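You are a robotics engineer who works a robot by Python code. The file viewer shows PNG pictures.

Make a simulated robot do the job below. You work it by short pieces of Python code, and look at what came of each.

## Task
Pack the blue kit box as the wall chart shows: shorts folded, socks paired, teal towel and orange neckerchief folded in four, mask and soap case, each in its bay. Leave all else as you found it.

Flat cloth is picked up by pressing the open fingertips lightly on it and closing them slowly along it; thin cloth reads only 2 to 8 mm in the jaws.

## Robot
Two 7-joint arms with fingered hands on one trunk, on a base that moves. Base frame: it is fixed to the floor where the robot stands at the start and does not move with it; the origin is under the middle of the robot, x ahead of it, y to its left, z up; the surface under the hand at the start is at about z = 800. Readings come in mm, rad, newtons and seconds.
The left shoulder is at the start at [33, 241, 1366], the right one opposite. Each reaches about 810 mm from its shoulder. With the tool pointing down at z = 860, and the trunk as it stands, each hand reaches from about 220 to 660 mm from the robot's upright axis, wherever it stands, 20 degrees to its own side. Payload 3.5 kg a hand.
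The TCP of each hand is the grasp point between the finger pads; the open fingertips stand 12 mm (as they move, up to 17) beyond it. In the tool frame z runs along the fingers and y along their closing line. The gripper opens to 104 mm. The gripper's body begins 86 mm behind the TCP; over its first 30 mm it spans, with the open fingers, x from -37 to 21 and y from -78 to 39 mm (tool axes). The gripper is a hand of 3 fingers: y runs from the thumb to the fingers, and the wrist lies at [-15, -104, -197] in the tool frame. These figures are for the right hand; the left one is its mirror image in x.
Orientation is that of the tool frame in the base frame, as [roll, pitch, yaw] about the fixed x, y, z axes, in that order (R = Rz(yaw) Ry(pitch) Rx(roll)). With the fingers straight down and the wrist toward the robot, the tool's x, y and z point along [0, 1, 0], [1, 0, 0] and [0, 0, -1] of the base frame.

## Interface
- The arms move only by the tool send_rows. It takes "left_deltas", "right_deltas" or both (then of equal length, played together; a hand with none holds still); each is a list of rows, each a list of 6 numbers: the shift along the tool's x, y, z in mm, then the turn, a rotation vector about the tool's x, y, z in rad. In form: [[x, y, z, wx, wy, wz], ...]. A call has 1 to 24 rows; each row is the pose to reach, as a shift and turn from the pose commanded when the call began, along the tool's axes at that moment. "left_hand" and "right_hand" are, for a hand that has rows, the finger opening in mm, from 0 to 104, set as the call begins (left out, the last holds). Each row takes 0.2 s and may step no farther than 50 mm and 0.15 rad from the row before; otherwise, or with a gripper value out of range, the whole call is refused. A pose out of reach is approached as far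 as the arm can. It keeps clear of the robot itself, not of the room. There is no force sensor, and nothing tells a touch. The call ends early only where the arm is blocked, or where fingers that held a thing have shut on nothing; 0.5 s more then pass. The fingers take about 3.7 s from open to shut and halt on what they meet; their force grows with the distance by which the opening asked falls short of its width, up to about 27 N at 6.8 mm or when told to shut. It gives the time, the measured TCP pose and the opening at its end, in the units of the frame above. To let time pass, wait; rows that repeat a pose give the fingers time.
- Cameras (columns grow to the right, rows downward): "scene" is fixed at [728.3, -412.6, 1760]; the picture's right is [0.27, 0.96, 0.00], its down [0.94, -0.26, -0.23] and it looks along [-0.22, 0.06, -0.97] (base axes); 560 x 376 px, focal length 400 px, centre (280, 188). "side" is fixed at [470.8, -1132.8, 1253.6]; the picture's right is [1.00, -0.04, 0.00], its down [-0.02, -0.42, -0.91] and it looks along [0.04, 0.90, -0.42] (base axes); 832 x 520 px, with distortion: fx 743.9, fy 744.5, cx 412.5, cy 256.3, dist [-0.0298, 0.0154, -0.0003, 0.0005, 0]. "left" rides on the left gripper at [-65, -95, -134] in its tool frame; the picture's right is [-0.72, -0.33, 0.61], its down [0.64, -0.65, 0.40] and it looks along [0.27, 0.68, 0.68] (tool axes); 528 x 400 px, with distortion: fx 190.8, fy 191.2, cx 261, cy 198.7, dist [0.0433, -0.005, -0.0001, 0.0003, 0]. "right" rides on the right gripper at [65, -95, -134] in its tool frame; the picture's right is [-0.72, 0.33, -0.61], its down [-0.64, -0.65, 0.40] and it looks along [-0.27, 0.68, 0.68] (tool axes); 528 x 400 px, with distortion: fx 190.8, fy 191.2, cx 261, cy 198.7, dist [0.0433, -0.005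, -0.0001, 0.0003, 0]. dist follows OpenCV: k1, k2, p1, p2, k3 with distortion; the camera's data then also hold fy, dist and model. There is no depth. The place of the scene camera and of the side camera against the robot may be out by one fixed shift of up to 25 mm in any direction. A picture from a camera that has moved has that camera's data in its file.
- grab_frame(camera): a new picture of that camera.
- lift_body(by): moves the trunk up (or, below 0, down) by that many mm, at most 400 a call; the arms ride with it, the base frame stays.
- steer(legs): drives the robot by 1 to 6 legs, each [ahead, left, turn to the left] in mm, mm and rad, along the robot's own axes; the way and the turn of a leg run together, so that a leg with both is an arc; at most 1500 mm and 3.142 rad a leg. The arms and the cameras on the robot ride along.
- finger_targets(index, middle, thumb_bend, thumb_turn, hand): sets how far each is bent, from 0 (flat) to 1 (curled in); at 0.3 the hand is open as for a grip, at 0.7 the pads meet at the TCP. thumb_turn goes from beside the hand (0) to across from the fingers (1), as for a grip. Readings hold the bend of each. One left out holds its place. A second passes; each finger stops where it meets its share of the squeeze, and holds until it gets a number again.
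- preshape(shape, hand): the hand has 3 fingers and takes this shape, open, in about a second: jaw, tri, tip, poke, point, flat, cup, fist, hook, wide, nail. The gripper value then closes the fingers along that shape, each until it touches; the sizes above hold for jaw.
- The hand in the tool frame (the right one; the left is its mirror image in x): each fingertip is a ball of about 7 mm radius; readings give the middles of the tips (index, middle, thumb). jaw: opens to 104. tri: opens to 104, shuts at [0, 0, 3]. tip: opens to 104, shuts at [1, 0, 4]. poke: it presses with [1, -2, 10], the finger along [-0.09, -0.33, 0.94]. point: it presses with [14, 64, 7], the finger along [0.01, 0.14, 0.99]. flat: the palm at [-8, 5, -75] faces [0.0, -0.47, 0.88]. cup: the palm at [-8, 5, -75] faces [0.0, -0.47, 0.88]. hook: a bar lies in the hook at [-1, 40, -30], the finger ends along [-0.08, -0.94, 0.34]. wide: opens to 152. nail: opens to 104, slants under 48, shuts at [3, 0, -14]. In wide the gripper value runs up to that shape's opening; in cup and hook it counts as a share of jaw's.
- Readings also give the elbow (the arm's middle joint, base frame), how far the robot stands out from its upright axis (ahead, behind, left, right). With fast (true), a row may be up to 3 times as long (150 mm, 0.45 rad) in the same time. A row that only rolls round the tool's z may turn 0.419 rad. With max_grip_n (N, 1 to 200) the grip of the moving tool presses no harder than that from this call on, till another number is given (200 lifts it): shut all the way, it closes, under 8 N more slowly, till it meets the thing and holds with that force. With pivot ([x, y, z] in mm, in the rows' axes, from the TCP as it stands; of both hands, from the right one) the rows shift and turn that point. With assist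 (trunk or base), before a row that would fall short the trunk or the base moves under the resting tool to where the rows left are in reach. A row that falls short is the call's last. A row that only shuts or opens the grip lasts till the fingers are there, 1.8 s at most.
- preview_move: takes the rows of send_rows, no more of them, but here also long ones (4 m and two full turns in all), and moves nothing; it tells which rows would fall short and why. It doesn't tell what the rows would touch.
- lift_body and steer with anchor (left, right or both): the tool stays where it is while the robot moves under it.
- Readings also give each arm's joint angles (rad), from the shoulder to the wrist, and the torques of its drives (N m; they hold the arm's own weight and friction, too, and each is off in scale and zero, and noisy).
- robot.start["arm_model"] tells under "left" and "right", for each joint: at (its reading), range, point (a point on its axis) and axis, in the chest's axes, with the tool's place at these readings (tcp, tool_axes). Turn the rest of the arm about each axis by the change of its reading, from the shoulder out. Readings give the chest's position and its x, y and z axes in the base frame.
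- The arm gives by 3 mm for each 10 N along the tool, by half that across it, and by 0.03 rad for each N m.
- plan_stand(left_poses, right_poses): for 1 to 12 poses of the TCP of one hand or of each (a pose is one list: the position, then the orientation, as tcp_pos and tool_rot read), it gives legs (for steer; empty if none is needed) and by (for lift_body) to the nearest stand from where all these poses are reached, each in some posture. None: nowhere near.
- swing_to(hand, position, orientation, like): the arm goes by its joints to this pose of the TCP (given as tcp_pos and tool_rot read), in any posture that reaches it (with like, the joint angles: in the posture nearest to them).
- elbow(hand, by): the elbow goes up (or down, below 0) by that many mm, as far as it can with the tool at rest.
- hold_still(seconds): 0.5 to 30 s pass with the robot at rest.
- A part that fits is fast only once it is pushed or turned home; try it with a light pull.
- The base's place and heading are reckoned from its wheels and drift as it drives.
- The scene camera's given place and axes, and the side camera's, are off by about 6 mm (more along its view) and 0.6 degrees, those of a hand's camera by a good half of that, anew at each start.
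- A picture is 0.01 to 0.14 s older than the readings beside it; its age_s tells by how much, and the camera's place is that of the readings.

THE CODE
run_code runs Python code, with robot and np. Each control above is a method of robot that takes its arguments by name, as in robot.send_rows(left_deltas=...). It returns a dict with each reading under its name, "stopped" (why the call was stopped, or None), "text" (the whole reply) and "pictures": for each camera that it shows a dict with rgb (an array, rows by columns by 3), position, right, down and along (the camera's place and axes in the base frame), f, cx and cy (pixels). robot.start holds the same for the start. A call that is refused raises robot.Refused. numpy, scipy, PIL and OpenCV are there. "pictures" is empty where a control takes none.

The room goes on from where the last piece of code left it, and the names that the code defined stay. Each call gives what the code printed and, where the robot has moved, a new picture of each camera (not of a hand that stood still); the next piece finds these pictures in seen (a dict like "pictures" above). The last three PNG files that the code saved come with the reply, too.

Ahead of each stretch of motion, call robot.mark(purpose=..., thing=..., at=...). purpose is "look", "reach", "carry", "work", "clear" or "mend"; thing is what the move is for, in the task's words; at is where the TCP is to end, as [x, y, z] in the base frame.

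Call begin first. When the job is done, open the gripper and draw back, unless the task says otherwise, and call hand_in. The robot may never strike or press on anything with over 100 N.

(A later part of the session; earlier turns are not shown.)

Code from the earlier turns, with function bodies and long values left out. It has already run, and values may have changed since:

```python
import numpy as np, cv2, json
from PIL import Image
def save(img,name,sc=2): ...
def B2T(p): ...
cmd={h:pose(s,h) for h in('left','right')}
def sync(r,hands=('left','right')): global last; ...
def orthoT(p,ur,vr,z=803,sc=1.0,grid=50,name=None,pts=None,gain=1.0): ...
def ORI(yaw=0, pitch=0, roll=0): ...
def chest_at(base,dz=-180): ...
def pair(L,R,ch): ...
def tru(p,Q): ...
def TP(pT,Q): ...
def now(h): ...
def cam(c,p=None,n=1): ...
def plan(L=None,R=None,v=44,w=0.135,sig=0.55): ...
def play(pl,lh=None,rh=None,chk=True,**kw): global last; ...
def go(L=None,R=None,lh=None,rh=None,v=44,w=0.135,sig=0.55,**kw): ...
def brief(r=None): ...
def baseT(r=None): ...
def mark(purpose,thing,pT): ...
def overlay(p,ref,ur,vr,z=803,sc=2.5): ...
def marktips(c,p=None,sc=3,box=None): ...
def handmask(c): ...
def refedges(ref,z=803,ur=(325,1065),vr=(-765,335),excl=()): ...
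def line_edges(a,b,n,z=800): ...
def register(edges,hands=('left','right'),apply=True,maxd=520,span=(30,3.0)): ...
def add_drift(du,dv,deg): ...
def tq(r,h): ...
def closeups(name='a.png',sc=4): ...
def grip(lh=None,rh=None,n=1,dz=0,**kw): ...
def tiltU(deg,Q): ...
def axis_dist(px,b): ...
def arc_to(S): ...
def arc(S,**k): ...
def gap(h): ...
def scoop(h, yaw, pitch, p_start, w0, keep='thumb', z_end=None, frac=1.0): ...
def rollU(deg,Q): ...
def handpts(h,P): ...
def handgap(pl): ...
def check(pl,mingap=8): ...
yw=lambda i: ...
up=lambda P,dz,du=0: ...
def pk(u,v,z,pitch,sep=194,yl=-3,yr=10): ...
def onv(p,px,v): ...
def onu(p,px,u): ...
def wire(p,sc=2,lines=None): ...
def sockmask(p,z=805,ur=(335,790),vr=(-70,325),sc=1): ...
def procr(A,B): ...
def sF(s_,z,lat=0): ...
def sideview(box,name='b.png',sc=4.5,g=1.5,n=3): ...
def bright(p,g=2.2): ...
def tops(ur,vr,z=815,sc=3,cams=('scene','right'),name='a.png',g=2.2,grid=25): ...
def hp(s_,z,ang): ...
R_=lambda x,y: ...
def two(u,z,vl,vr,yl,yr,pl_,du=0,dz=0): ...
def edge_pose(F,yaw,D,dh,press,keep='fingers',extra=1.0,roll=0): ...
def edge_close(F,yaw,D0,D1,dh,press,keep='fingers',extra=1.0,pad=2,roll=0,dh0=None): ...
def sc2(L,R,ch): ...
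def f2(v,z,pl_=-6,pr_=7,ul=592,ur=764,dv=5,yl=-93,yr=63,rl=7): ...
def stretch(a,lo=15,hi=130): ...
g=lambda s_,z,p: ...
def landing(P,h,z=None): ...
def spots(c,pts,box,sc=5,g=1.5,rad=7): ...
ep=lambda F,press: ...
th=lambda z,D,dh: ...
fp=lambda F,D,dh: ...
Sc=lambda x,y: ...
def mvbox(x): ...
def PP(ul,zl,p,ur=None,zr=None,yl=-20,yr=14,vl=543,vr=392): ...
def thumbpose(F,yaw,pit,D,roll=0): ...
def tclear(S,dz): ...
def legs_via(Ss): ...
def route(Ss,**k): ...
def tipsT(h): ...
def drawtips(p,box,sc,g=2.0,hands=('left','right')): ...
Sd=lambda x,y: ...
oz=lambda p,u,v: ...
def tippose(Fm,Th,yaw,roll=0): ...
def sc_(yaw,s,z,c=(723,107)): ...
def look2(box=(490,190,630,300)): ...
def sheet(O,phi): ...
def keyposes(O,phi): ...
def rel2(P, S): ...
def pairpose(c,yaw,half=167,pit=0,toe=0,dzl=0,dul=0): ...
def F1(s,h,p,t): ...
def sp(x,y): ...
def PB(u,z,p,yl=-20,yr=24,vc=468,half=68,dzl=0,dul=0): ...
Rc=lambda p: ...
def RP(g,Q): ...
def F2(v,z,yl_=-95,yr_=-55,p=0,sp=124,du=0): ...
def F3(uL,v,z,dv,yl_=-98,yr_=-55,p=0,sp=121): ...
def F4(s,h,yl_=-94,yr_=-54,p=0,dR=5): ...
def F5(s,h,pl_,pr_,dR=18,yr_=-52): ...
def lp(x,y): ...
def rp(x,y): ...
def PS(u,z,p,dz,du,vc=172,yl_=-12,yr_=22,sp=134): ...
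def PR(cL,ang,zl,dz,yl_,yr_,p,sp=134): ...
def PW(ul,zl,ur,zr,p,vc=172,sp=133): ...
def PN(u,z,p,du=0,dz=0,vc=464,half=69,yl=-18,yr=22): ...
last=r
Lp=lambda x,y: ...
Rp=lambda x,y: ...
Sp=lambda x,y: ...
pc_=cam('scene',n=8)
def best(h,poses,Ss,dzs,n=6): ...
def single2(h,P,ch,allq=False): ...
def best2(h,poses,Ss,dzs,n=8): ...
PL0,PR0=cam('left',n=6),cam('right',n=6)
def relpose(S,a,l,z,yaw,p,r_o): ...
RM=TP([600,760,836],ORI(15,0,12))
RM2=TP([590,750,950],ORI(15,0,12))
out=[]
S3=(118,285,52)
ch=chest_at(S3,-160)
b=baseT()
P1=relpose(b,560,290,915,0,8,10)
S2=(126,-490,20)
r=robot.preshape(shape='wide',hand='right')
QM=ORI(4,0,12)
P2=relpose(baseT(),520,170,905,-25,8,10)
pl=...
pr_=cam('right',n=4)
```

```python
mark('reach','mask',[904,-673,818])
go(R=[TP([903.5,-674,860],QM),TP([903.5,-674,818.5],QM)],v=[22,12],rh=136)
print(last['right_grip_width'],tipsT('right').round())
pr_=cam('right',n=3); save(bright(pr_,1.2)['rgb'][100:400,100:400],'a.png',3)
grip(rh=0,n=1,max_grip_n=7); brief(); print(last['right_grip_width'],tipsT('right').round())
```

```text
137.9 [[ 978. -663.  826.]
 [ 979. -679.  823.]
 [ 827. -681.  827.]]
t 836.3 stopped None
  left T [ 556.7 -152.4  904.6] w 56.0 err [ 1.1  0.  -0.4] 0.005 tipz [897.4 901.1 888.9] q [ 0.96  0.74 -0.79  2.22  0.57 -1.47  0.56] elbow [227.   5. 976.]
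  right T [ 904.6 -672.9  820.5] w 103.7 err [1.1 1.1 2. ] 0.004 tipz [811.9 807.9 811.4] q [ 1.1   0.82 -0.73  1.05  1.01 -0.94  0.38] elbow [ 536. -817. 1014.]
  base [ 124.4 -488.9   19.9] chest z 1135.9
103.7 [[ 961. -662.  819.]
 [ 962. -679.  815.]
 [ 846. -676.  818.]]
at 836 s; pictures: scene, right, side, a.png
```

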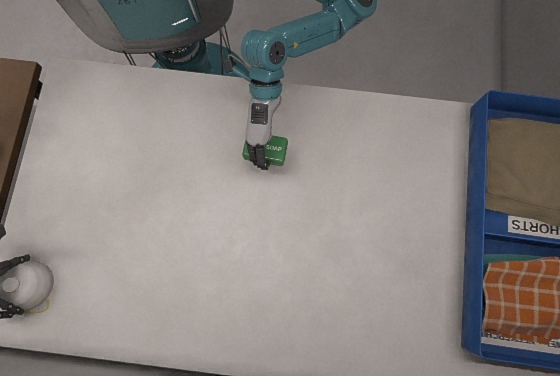

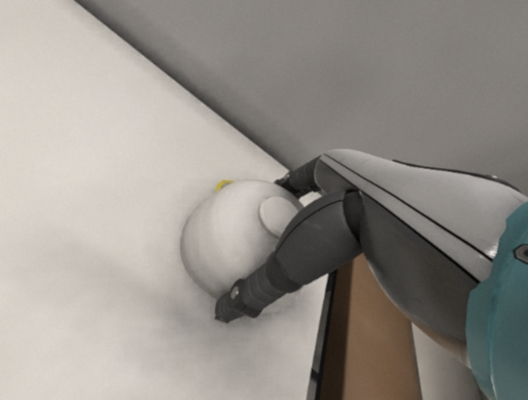

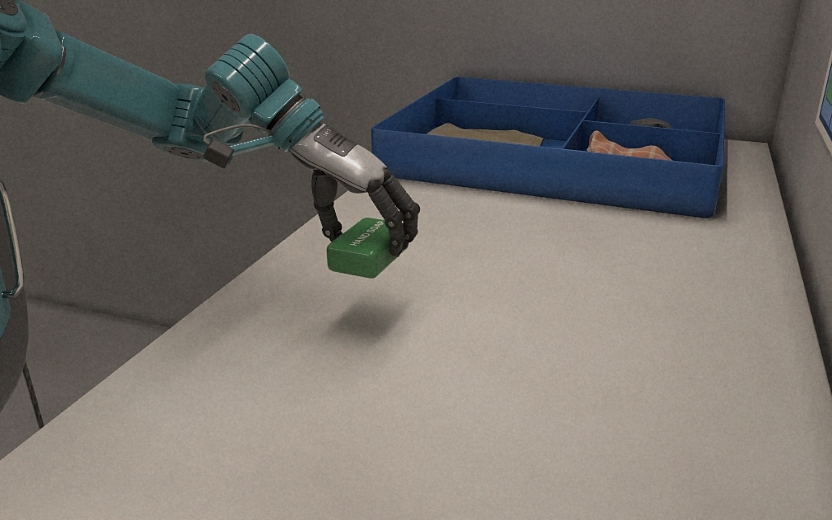

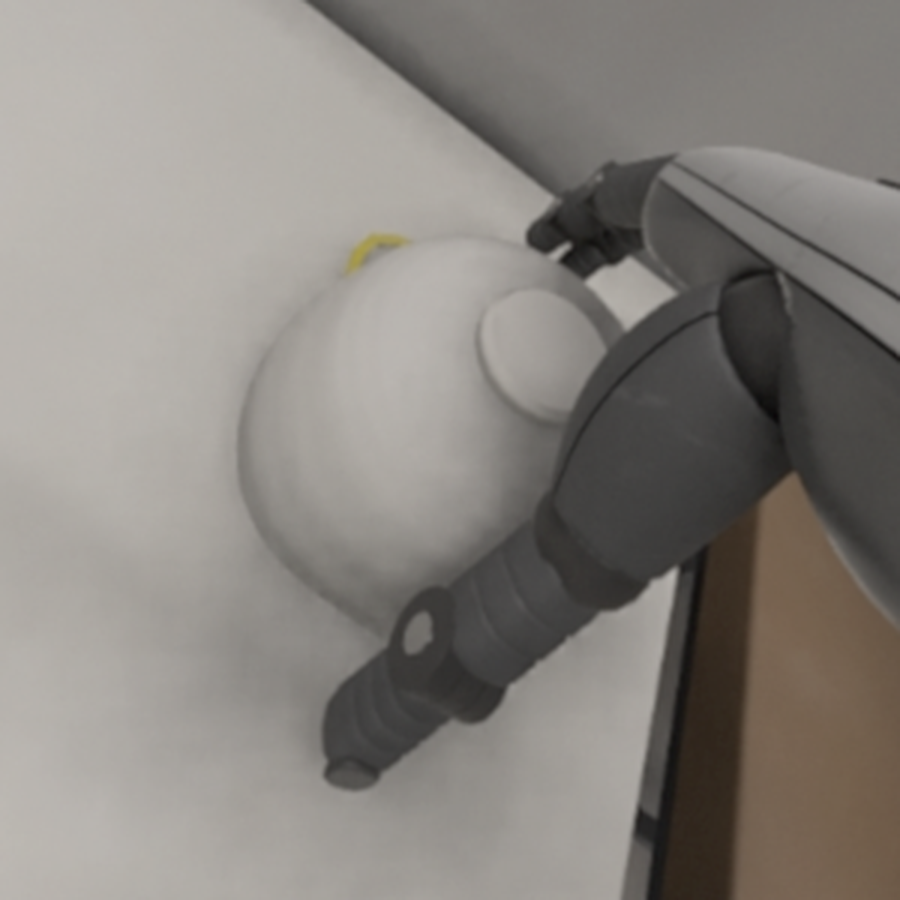

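```python
mark('carry','mask',[895,-668,880])
go(R=[TP([903,-674,845],QM),TP([893,-666,882],QM)],v=[10,18]); brief(); print(last['right_grip_width'],last['left_grip_width'])
pr_=cam('right',n=3); save(bright(pr_,1.2)['rgb'][100:400,100:400],'a.png',3)
```

```text
t 838.1 stopped None
  left T [ 556.7 -152.4  904.7] w 56.0 err [ 1.1  0.  -0.3] 0.005 tipz [897.5 901.2 889. ] q [ 0.96  0.74 -0.79  2.22  0.57 -1.47  0.56] elbow [227.   5. 976.]
  right T [ 893.4 -666.   882.7] w 92.8 err [ 0.4 -0.   0.7] 0.004 tipz [872.1 869.6 872.5] q [ 1.17  0.9  -0.74  1.22  1.02 -1.08  0.49] elbow [ 537. -834. 1036.]
  base [ 124.3 -488.9   19.9] chest z 1135.8
92.8 56.0
at 838 s; pictures: scene, right, side, a.png
```

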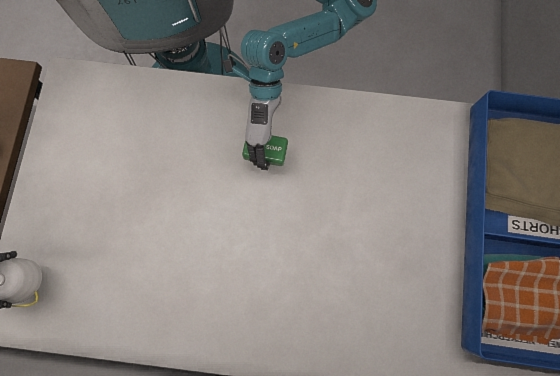

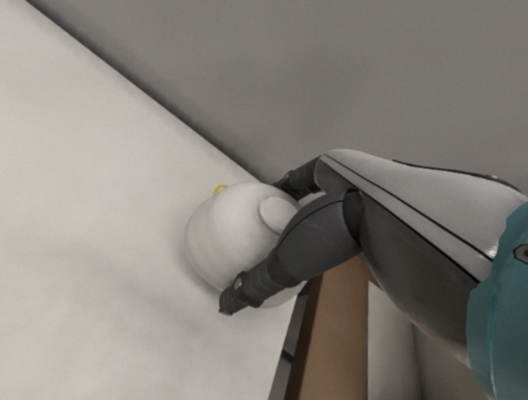

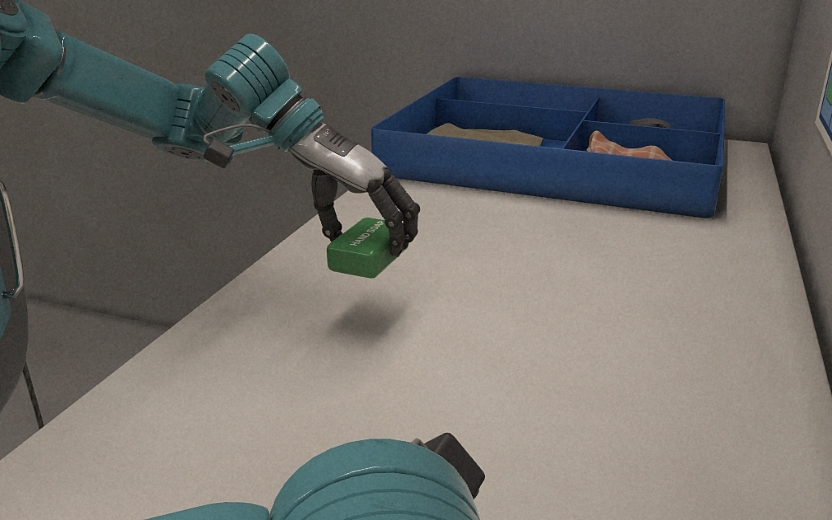

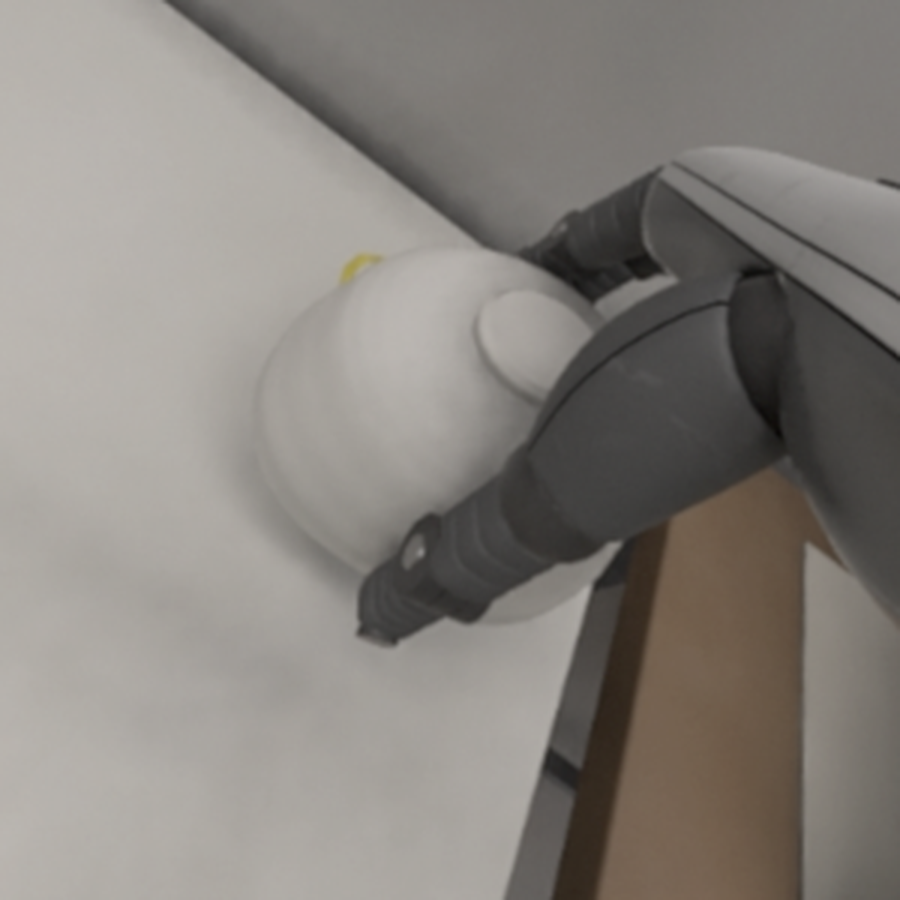

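```python
pc2=cam('scene',n=6)
save(np.hstack([bright(pc_,1.25)['rgb'][240:330,0:70],bright(pc2,1.25)['rgb'][240:330,0:70]]),'a.png',10)
Image.fromarray(np.hstack([np.array(orthoT(bright(p_,1.2),(800,1000),(-770,-570),z_,2.5,20)) for p_,z_ in((pr_,864),(pr_,917),(pc2,864))])).save('b.png')
print(tipsT('right').round(), last['right_bend'])
o=robot.grab_frame(camera='right'); print([ (k,o[k]) for k in o if k in('time_s','right_grip_width')])
```

```text
[[ 942. -655.  879.]
 [ 944. -673.  877.]
 [ 840. -671.  880.]] [0.36, 0.37, 0.33, 0.98]
[]
at 838 s; pictures: a.png, b.png
```

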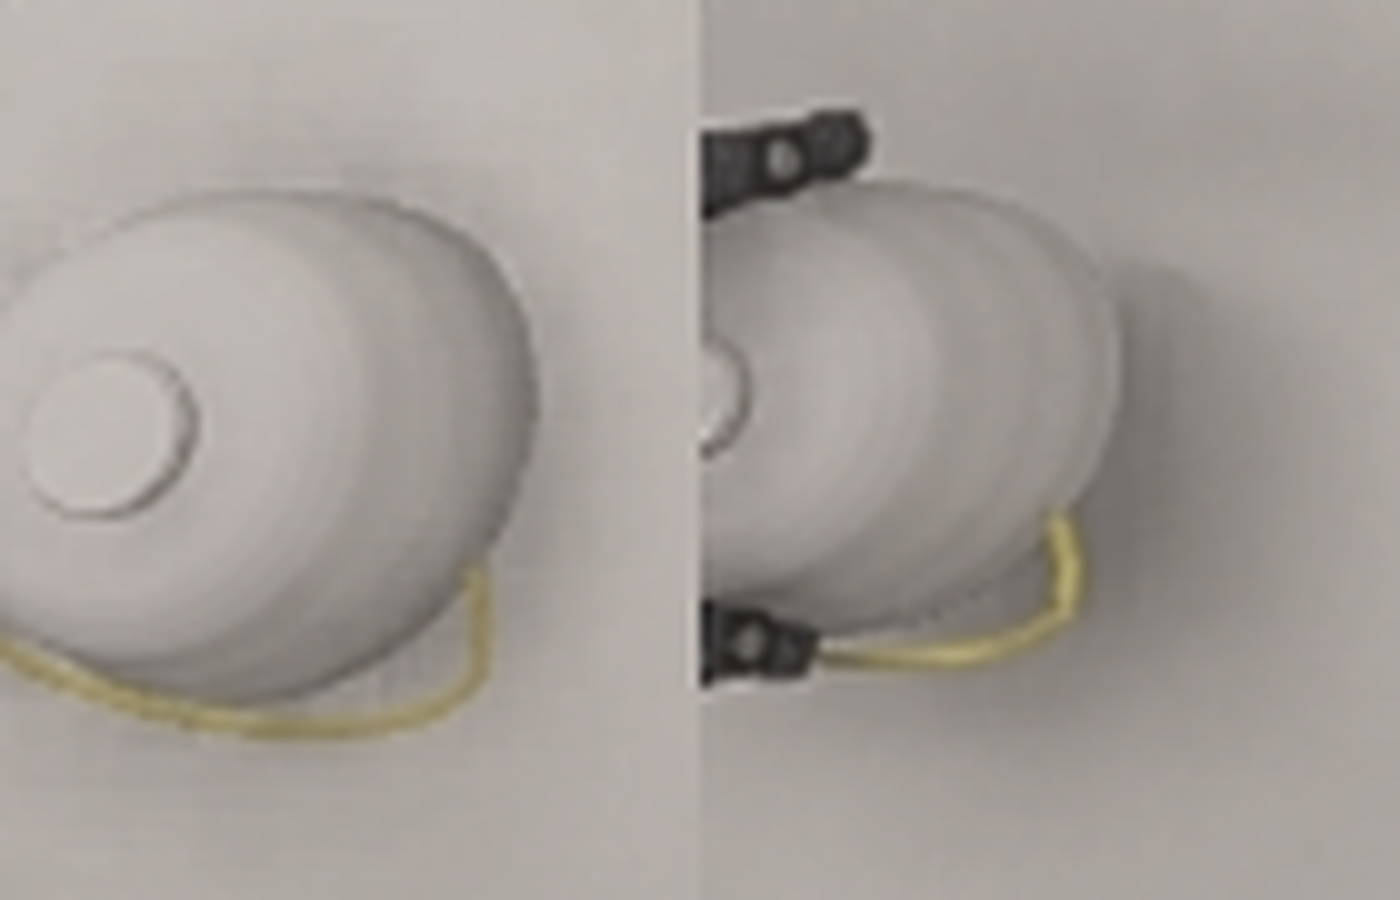

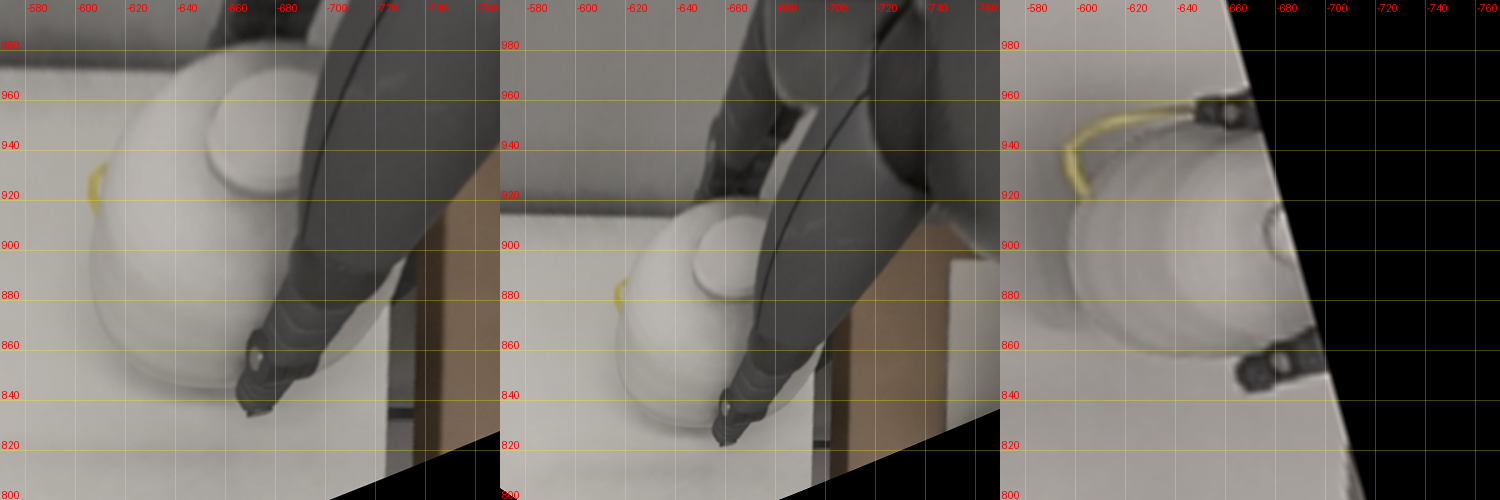

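```python
S3=(118,285,52)
QP=ORI(10,0,12)
RC=rel2(TP([592,748,955-73],QP),S3); LC=rel2(TP([345,735,975-73],ORI(5,8,10)),S3)
print(B2T(RC[0]),B2T(LC[0]))
mark('carry','mask',B2T(RC[0]))
mid=TP([862,-545,886],ORI(-8,0,12))
go(R=[mid],v=22,max_grip_n=4); brief(); print(last['right_grip_width'],last['left_grip_width'])
pr_=cam('right',n=3); save(bright(pr_,1.2)['rgb'][100:400,100:400],'a.png',3)
```

```text
[ 768.56177608 -359.53834838  882.        ] [ 554.10143624 -236.31187949  902.        ]
t 840.0 stopped None
  left T [ 556.8 -152.6  904.8] w 56.0 err [ 1.1 -0.2 -0.2] 0.005 tipz [897.6 901.3 889.1] q [ 0.96  0.74 -0.79  2.22  0.57 -1.47  0.56] elbow [227.   5. 976.]
  right T [ 862.5 -544.2  887.2] w 91.2 err [0.5 0.7 1.2] 0.002 tipz [876.7 874.1 877.1] q [ 1.2   0.69 -0.82  1.44  0.63 -1.33  1.07] elbow [ 556. -776. 1016.]
  base [ 124.3 -488.9   19.9] chest z 1135.8
91.2 56.0
at 840 s; pictures: scene, right, side, a.png
```

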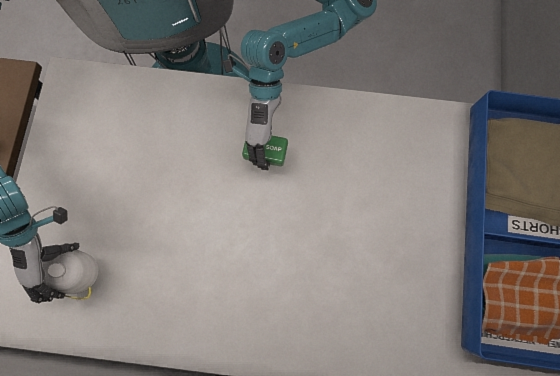

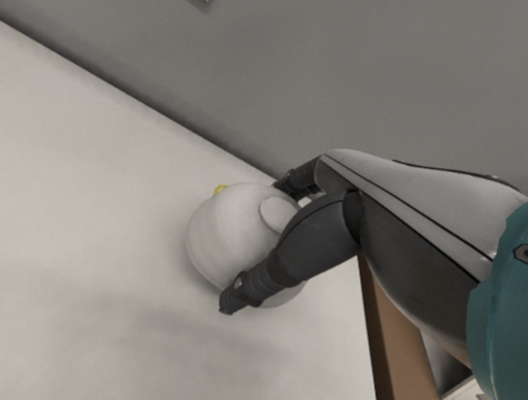

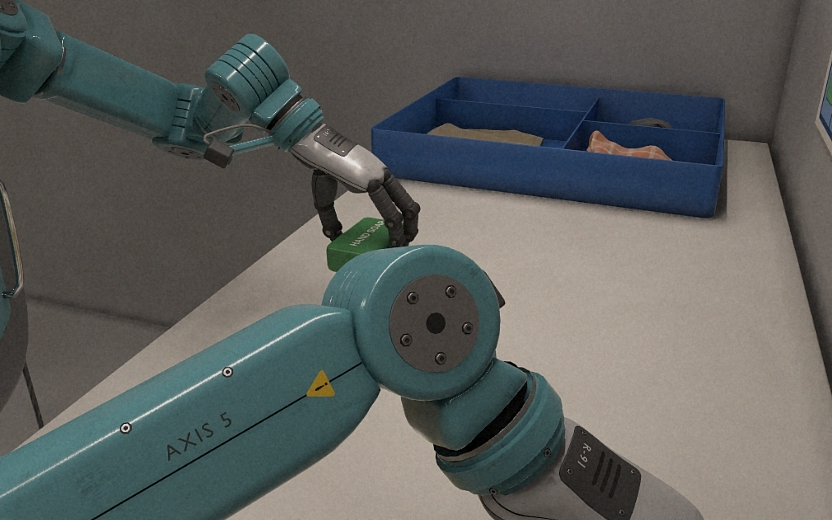

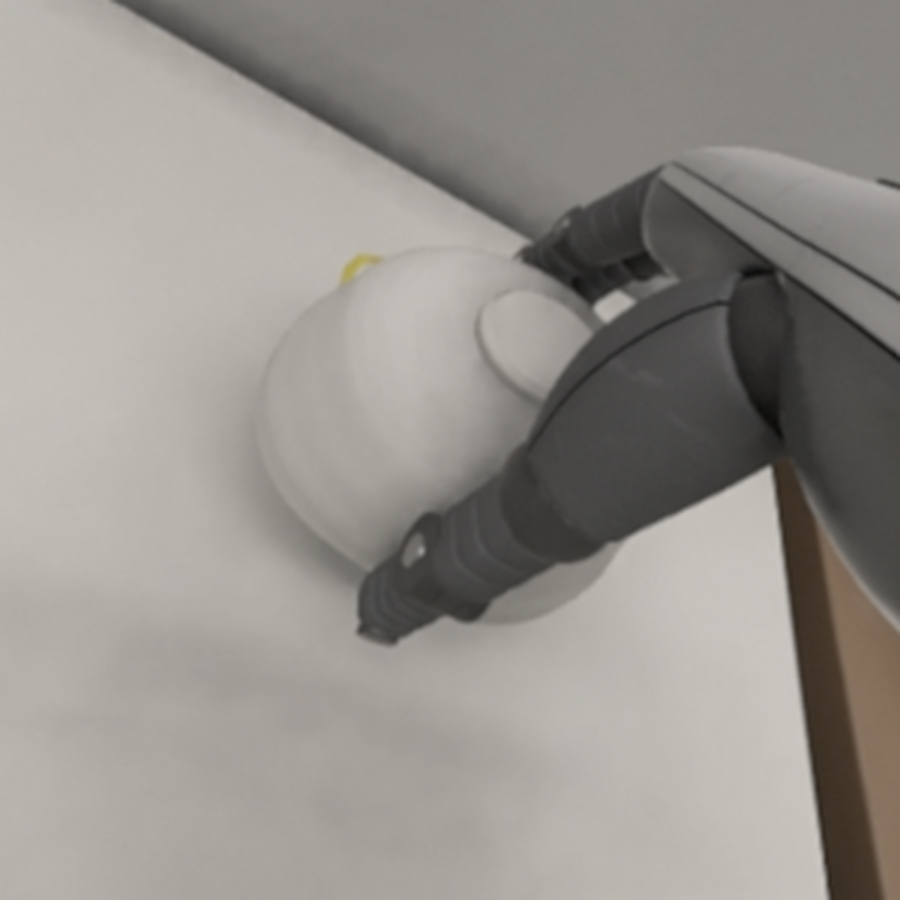

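```python
pc2=cam('scene',n=6); pr_=cam('right',n=6)
Image.fromarray(np.hstack([np.array(orthoT(bright(p_,1.25),(780,960),(-640,-450),z_,3,10)) for p_,z_ in((pr_,868),(pc2,868))])).save('b.png')
save(drawtips(pc2,(0,220,120,320),10,1.3,('right',)),'a.png',1)
print(tipsT('right').round())
```

```text
[[ 912. -544.  884.]
 [ 910. -561.  881.]
 [ 810. -536.  884.]]
at 840 s; pictures: b.png, a.png
```

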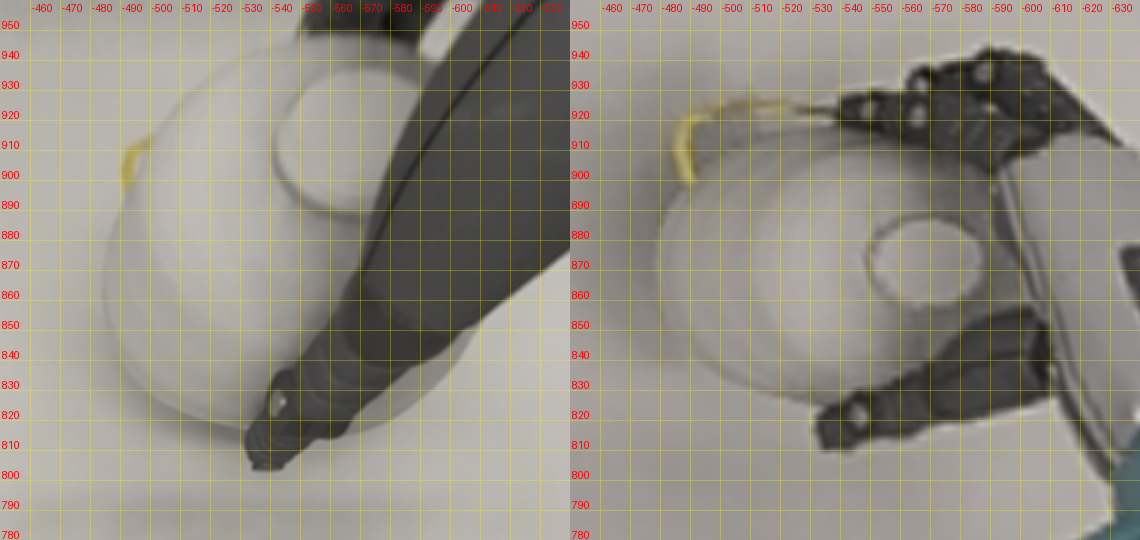

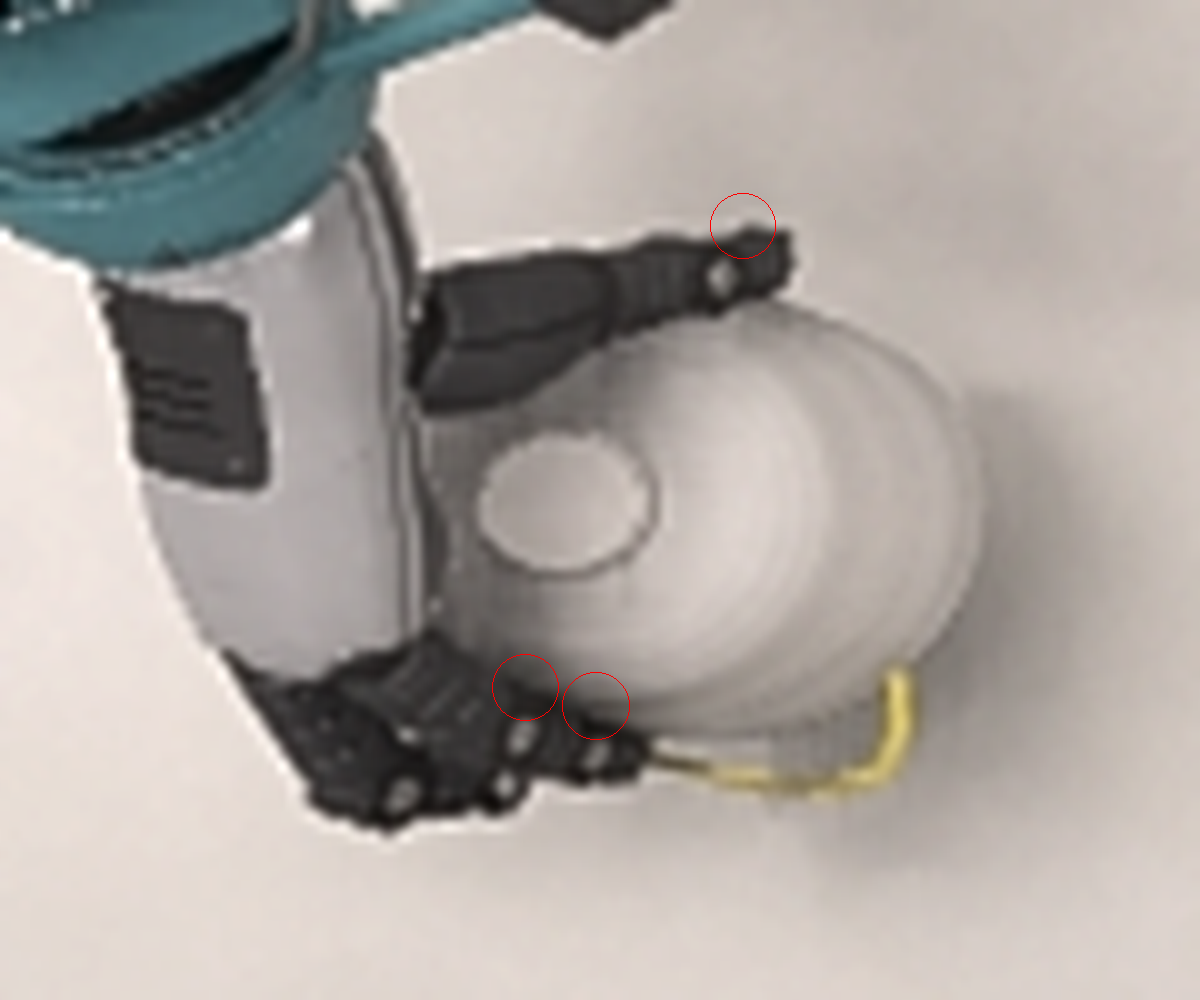

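```python
add_drift(6,4,0); 
try: sync(last)
except Exception as e: print(e)
print(baseT())
RC=rel2(TP([592,748,955-73],QP),S3); LC=rel2(TP([345,735,975-73],ORI(5,8,10)),S3)
pl=plan([LC],[RC],v=30,sig=0.8); print(len(pl['left']),handgap(pl).round())
play(pl,rh=88); brief(); print(last['right_grip_width'],last['left_grip_width'])
r=robot.lift_body(by=73); sync(r); brief(r); print(r['right_grip_width'],r['left_grip_width'])
```

```text
[ 130.28088308 -484.91343929   19.85594157]
10 [326. 304. 269. 232. 196. 163. 133. 102.  80.  73.]
t 842.4 stopped None
  left T [ 561.4 -225.1  902.5] w 56.0 err [-0.5 -0.5  0.5] 0.006 tipz [894.8 898.5 886.8] q [ 0.99  0.68 -0.86  2.21  0.74 -1.33  0.3 ] elbow [251.  -3. 973.]
  right T [ 777.8 -345.   881.1] w 90.9 err [-0.2  0.1 -0.9] 0.004 tipz [870.6 868.  871. ] q [ 1.27  0.16 -1.    1.34  0.29 -1.7   1.6 ] elbow [ 561. -612. 1005.]
  base [ 130.3 -484.9   19.9] chest z 1136.7
90.9 56.0
t 843.9 stopped None
  left T [ 561.5 -225.   974. ] w 56.0 err [0. 0. 0.] 0.0 tipz [966.3 970.  958.3] q [ 0.89  0.61 -0.79  2.12  0.74 -1.33  0.2 ] elbow [ 238.  -24. 1035.]
  right T [ 778.2 -345.4  953.1] w 90.9 err [0. 0. 0.] 0.0 tipz [942.5 939.8 943.2] q [ 1.05 -0.08 -0.55  1.19 -0.16 -1.64  1.25] elbow [ 499. -565. 1045.]
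  base [ 130.4 -484.9   19.9] chest z 1209.1
90.9 56.0
at 844 s; pictures: scene, right, left, side
```

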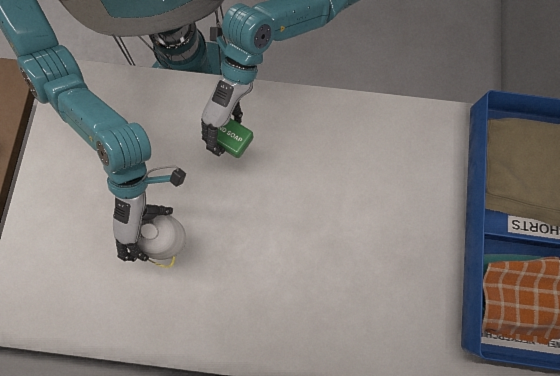

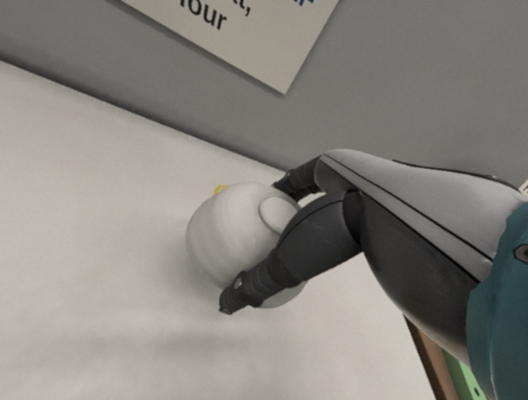

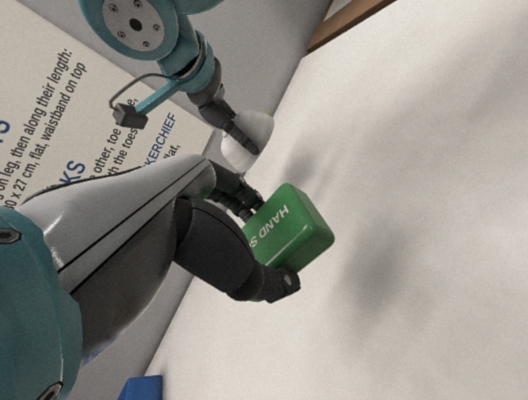

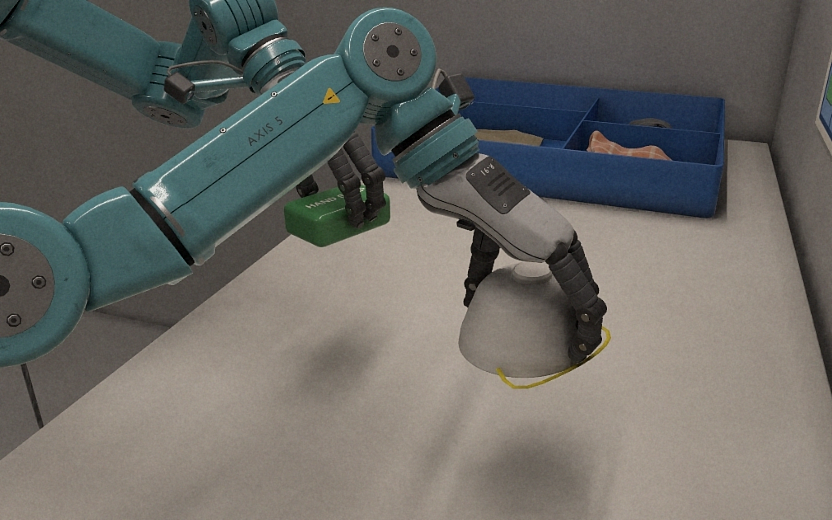

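```python
ps3=cam('side',n=4); pc3=cam('scene',n=4); pl3=cam('left',n=4); PM=now('right')
mark('carry','mask',[592,738,955])
r=route([(90,-105,36),(118,275,52)]); add_drift(0,0,0.026*32); brief(r); print(r['right_grip_width'],r['left_grip_width'])
pl_,pr_=cam('left',n=4),cam('right',n=4)
Image.fromarray(np.hstack([np.array(orthoT(bright(p_,1.8),(330,760),(600,880),z_,2,20)) for p_,z_ in((pr_,868),(pr_,887),(pl_,868))])).save('b.png')
```

```text
t 848.6 stopped None
  left T [348.9 708.1 975.1] w 55.4 err [0. 0. 0.] 0.0 tipz [967.4 971.5 959.4] q [ 0.9   0.61 -0.79  2.12  0.75 -1.34  0.2 ] elbow [ -31.  710. 1036.]
  right T [596.4 718.8 954.3] w 89.9 err [0. 0. 0.] 0.0 tipz [943.5 941.2 944.2] q [ 1.05 -0.08 -0.55  1.2  -0.15 -1.64  1.25] elbow [ 475.  385. 1046.]
  base [121.9 258.9  51.6] chest z 1209.2
89.9 55.4
at 849 s; pictures: scene, right, left, side, b.png
```

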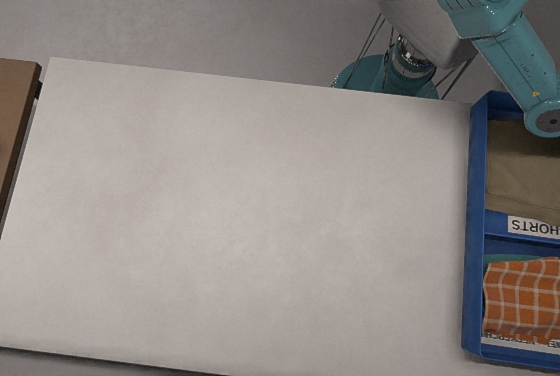

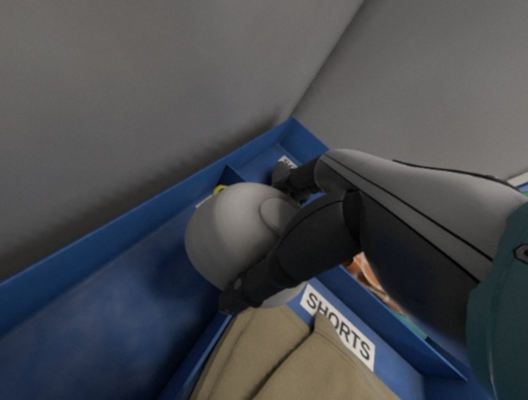

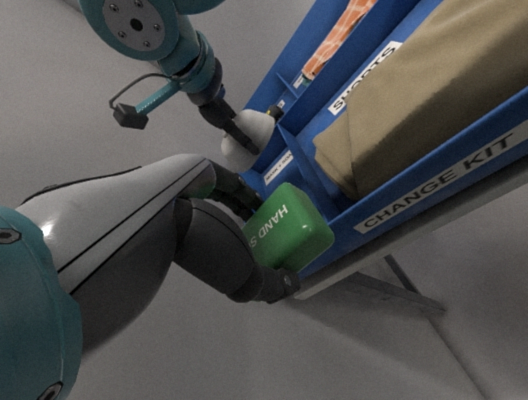

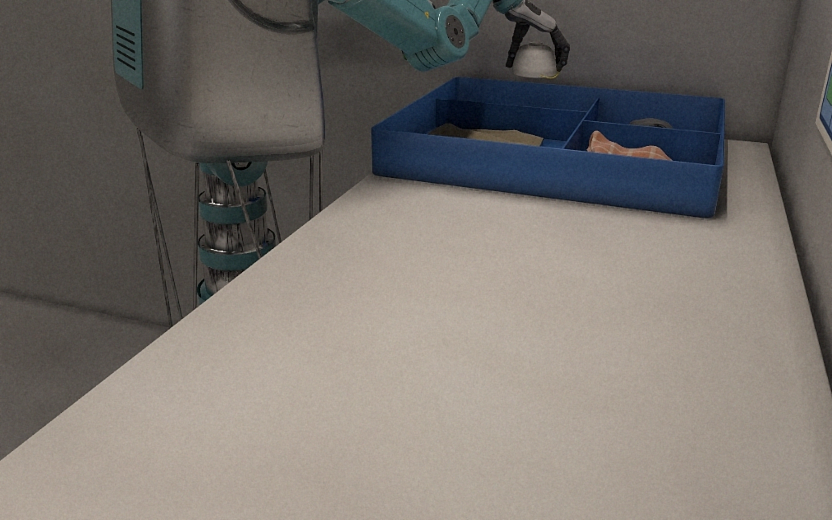

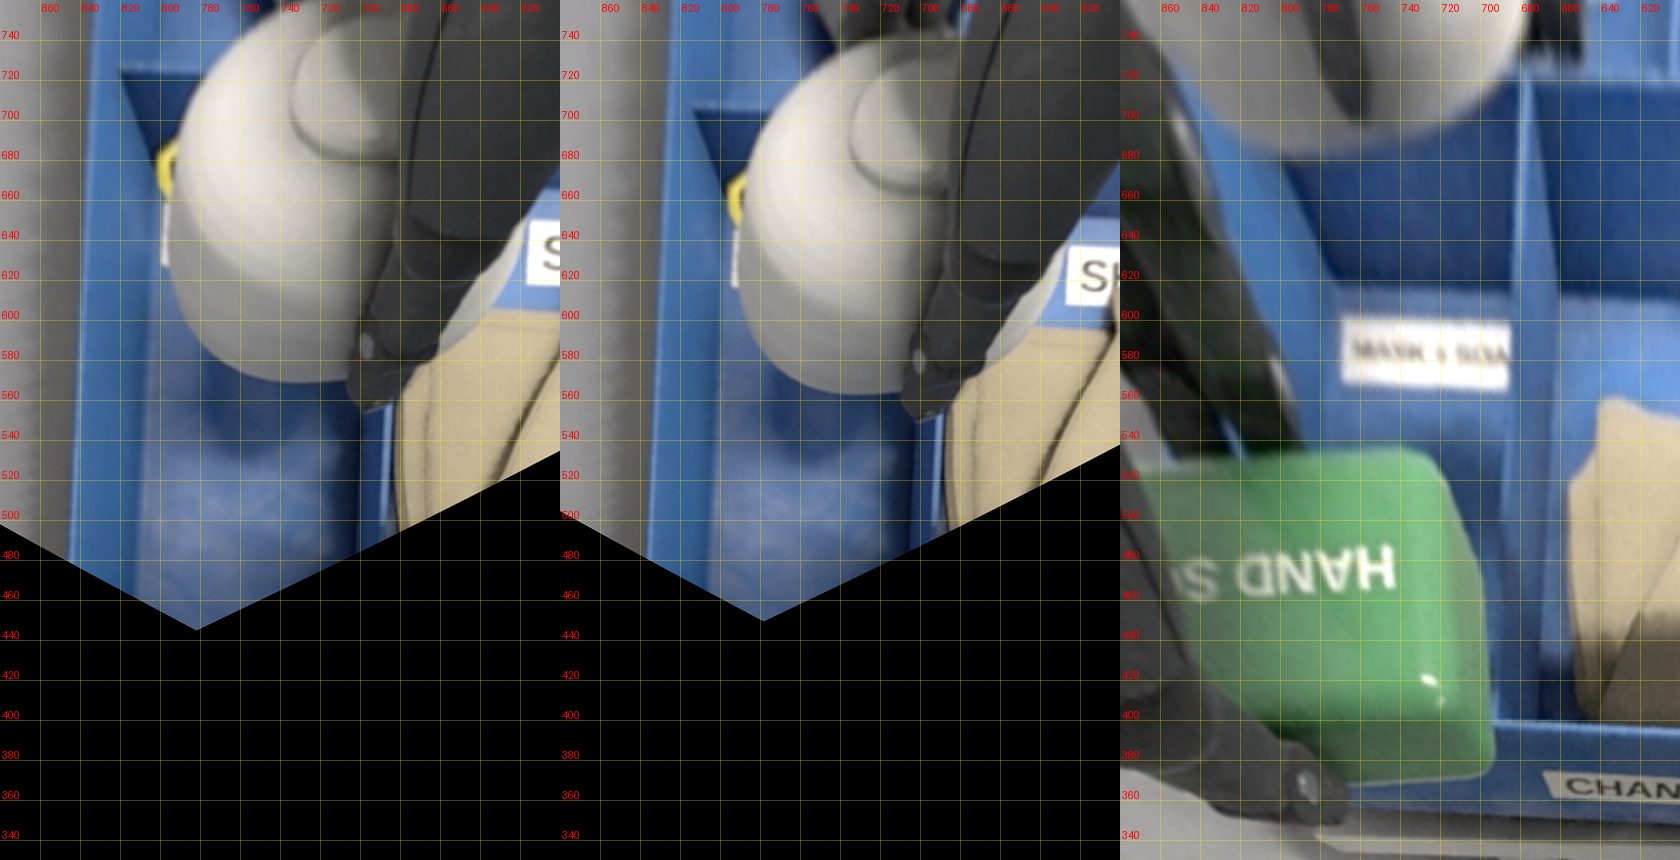

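```python
add_drift(-16,-9,1.1); print(baseT())
pl_,pr_=cam('left',n=6),cam('right',n=6)
Image.fromarray(np.hstack([np.array(orthoT(bright(p_,1.8),(330,760),(620,860),z_,2,20)) for p_,z_ in((pr_,868),(pr_,806),(pl_,868),(pl_,887))])).save('b.png')
save(drawtips(cam('side',n=4),(480,0,620,110),8,1.6,('right',)),'a.png',1)
Image.fromarray(np.hstack([np.array(orthoT(bright(p_,1.8),(330,760),(620,860),z_,2,20)) for p_,z_ in((PL0,868),(PL0,806),(PL0,887))])).save('c.png')
brief()
```

```text
[105.88844817 249.88901906  52.67036673]
t 848.6 stopped None
  left T [324.3 703.4 975.1] w 55.4 err [0. 0. 0.] 0.0 tipz [967.4 971.5 959.4] q [ 0.9   0.61 -0.79  2.12  0.75 -1.34  0.2 ] elbow [ -56.  698. 1036.]
  right T [571.5 718.8 954.3] w 89.9 err [0. 0. 0.] 0.0 tipz [943.5 941.2 944.2] q [ 1.05 -0.08 -0.55  1.2  -0.15 -1.64  1.25] elbow [ 456.  383. 1046.]
  base [105.9 249.9  52.7] chest z 1209.2
at 849 s; pictures: b.png, a.png, c.png
```

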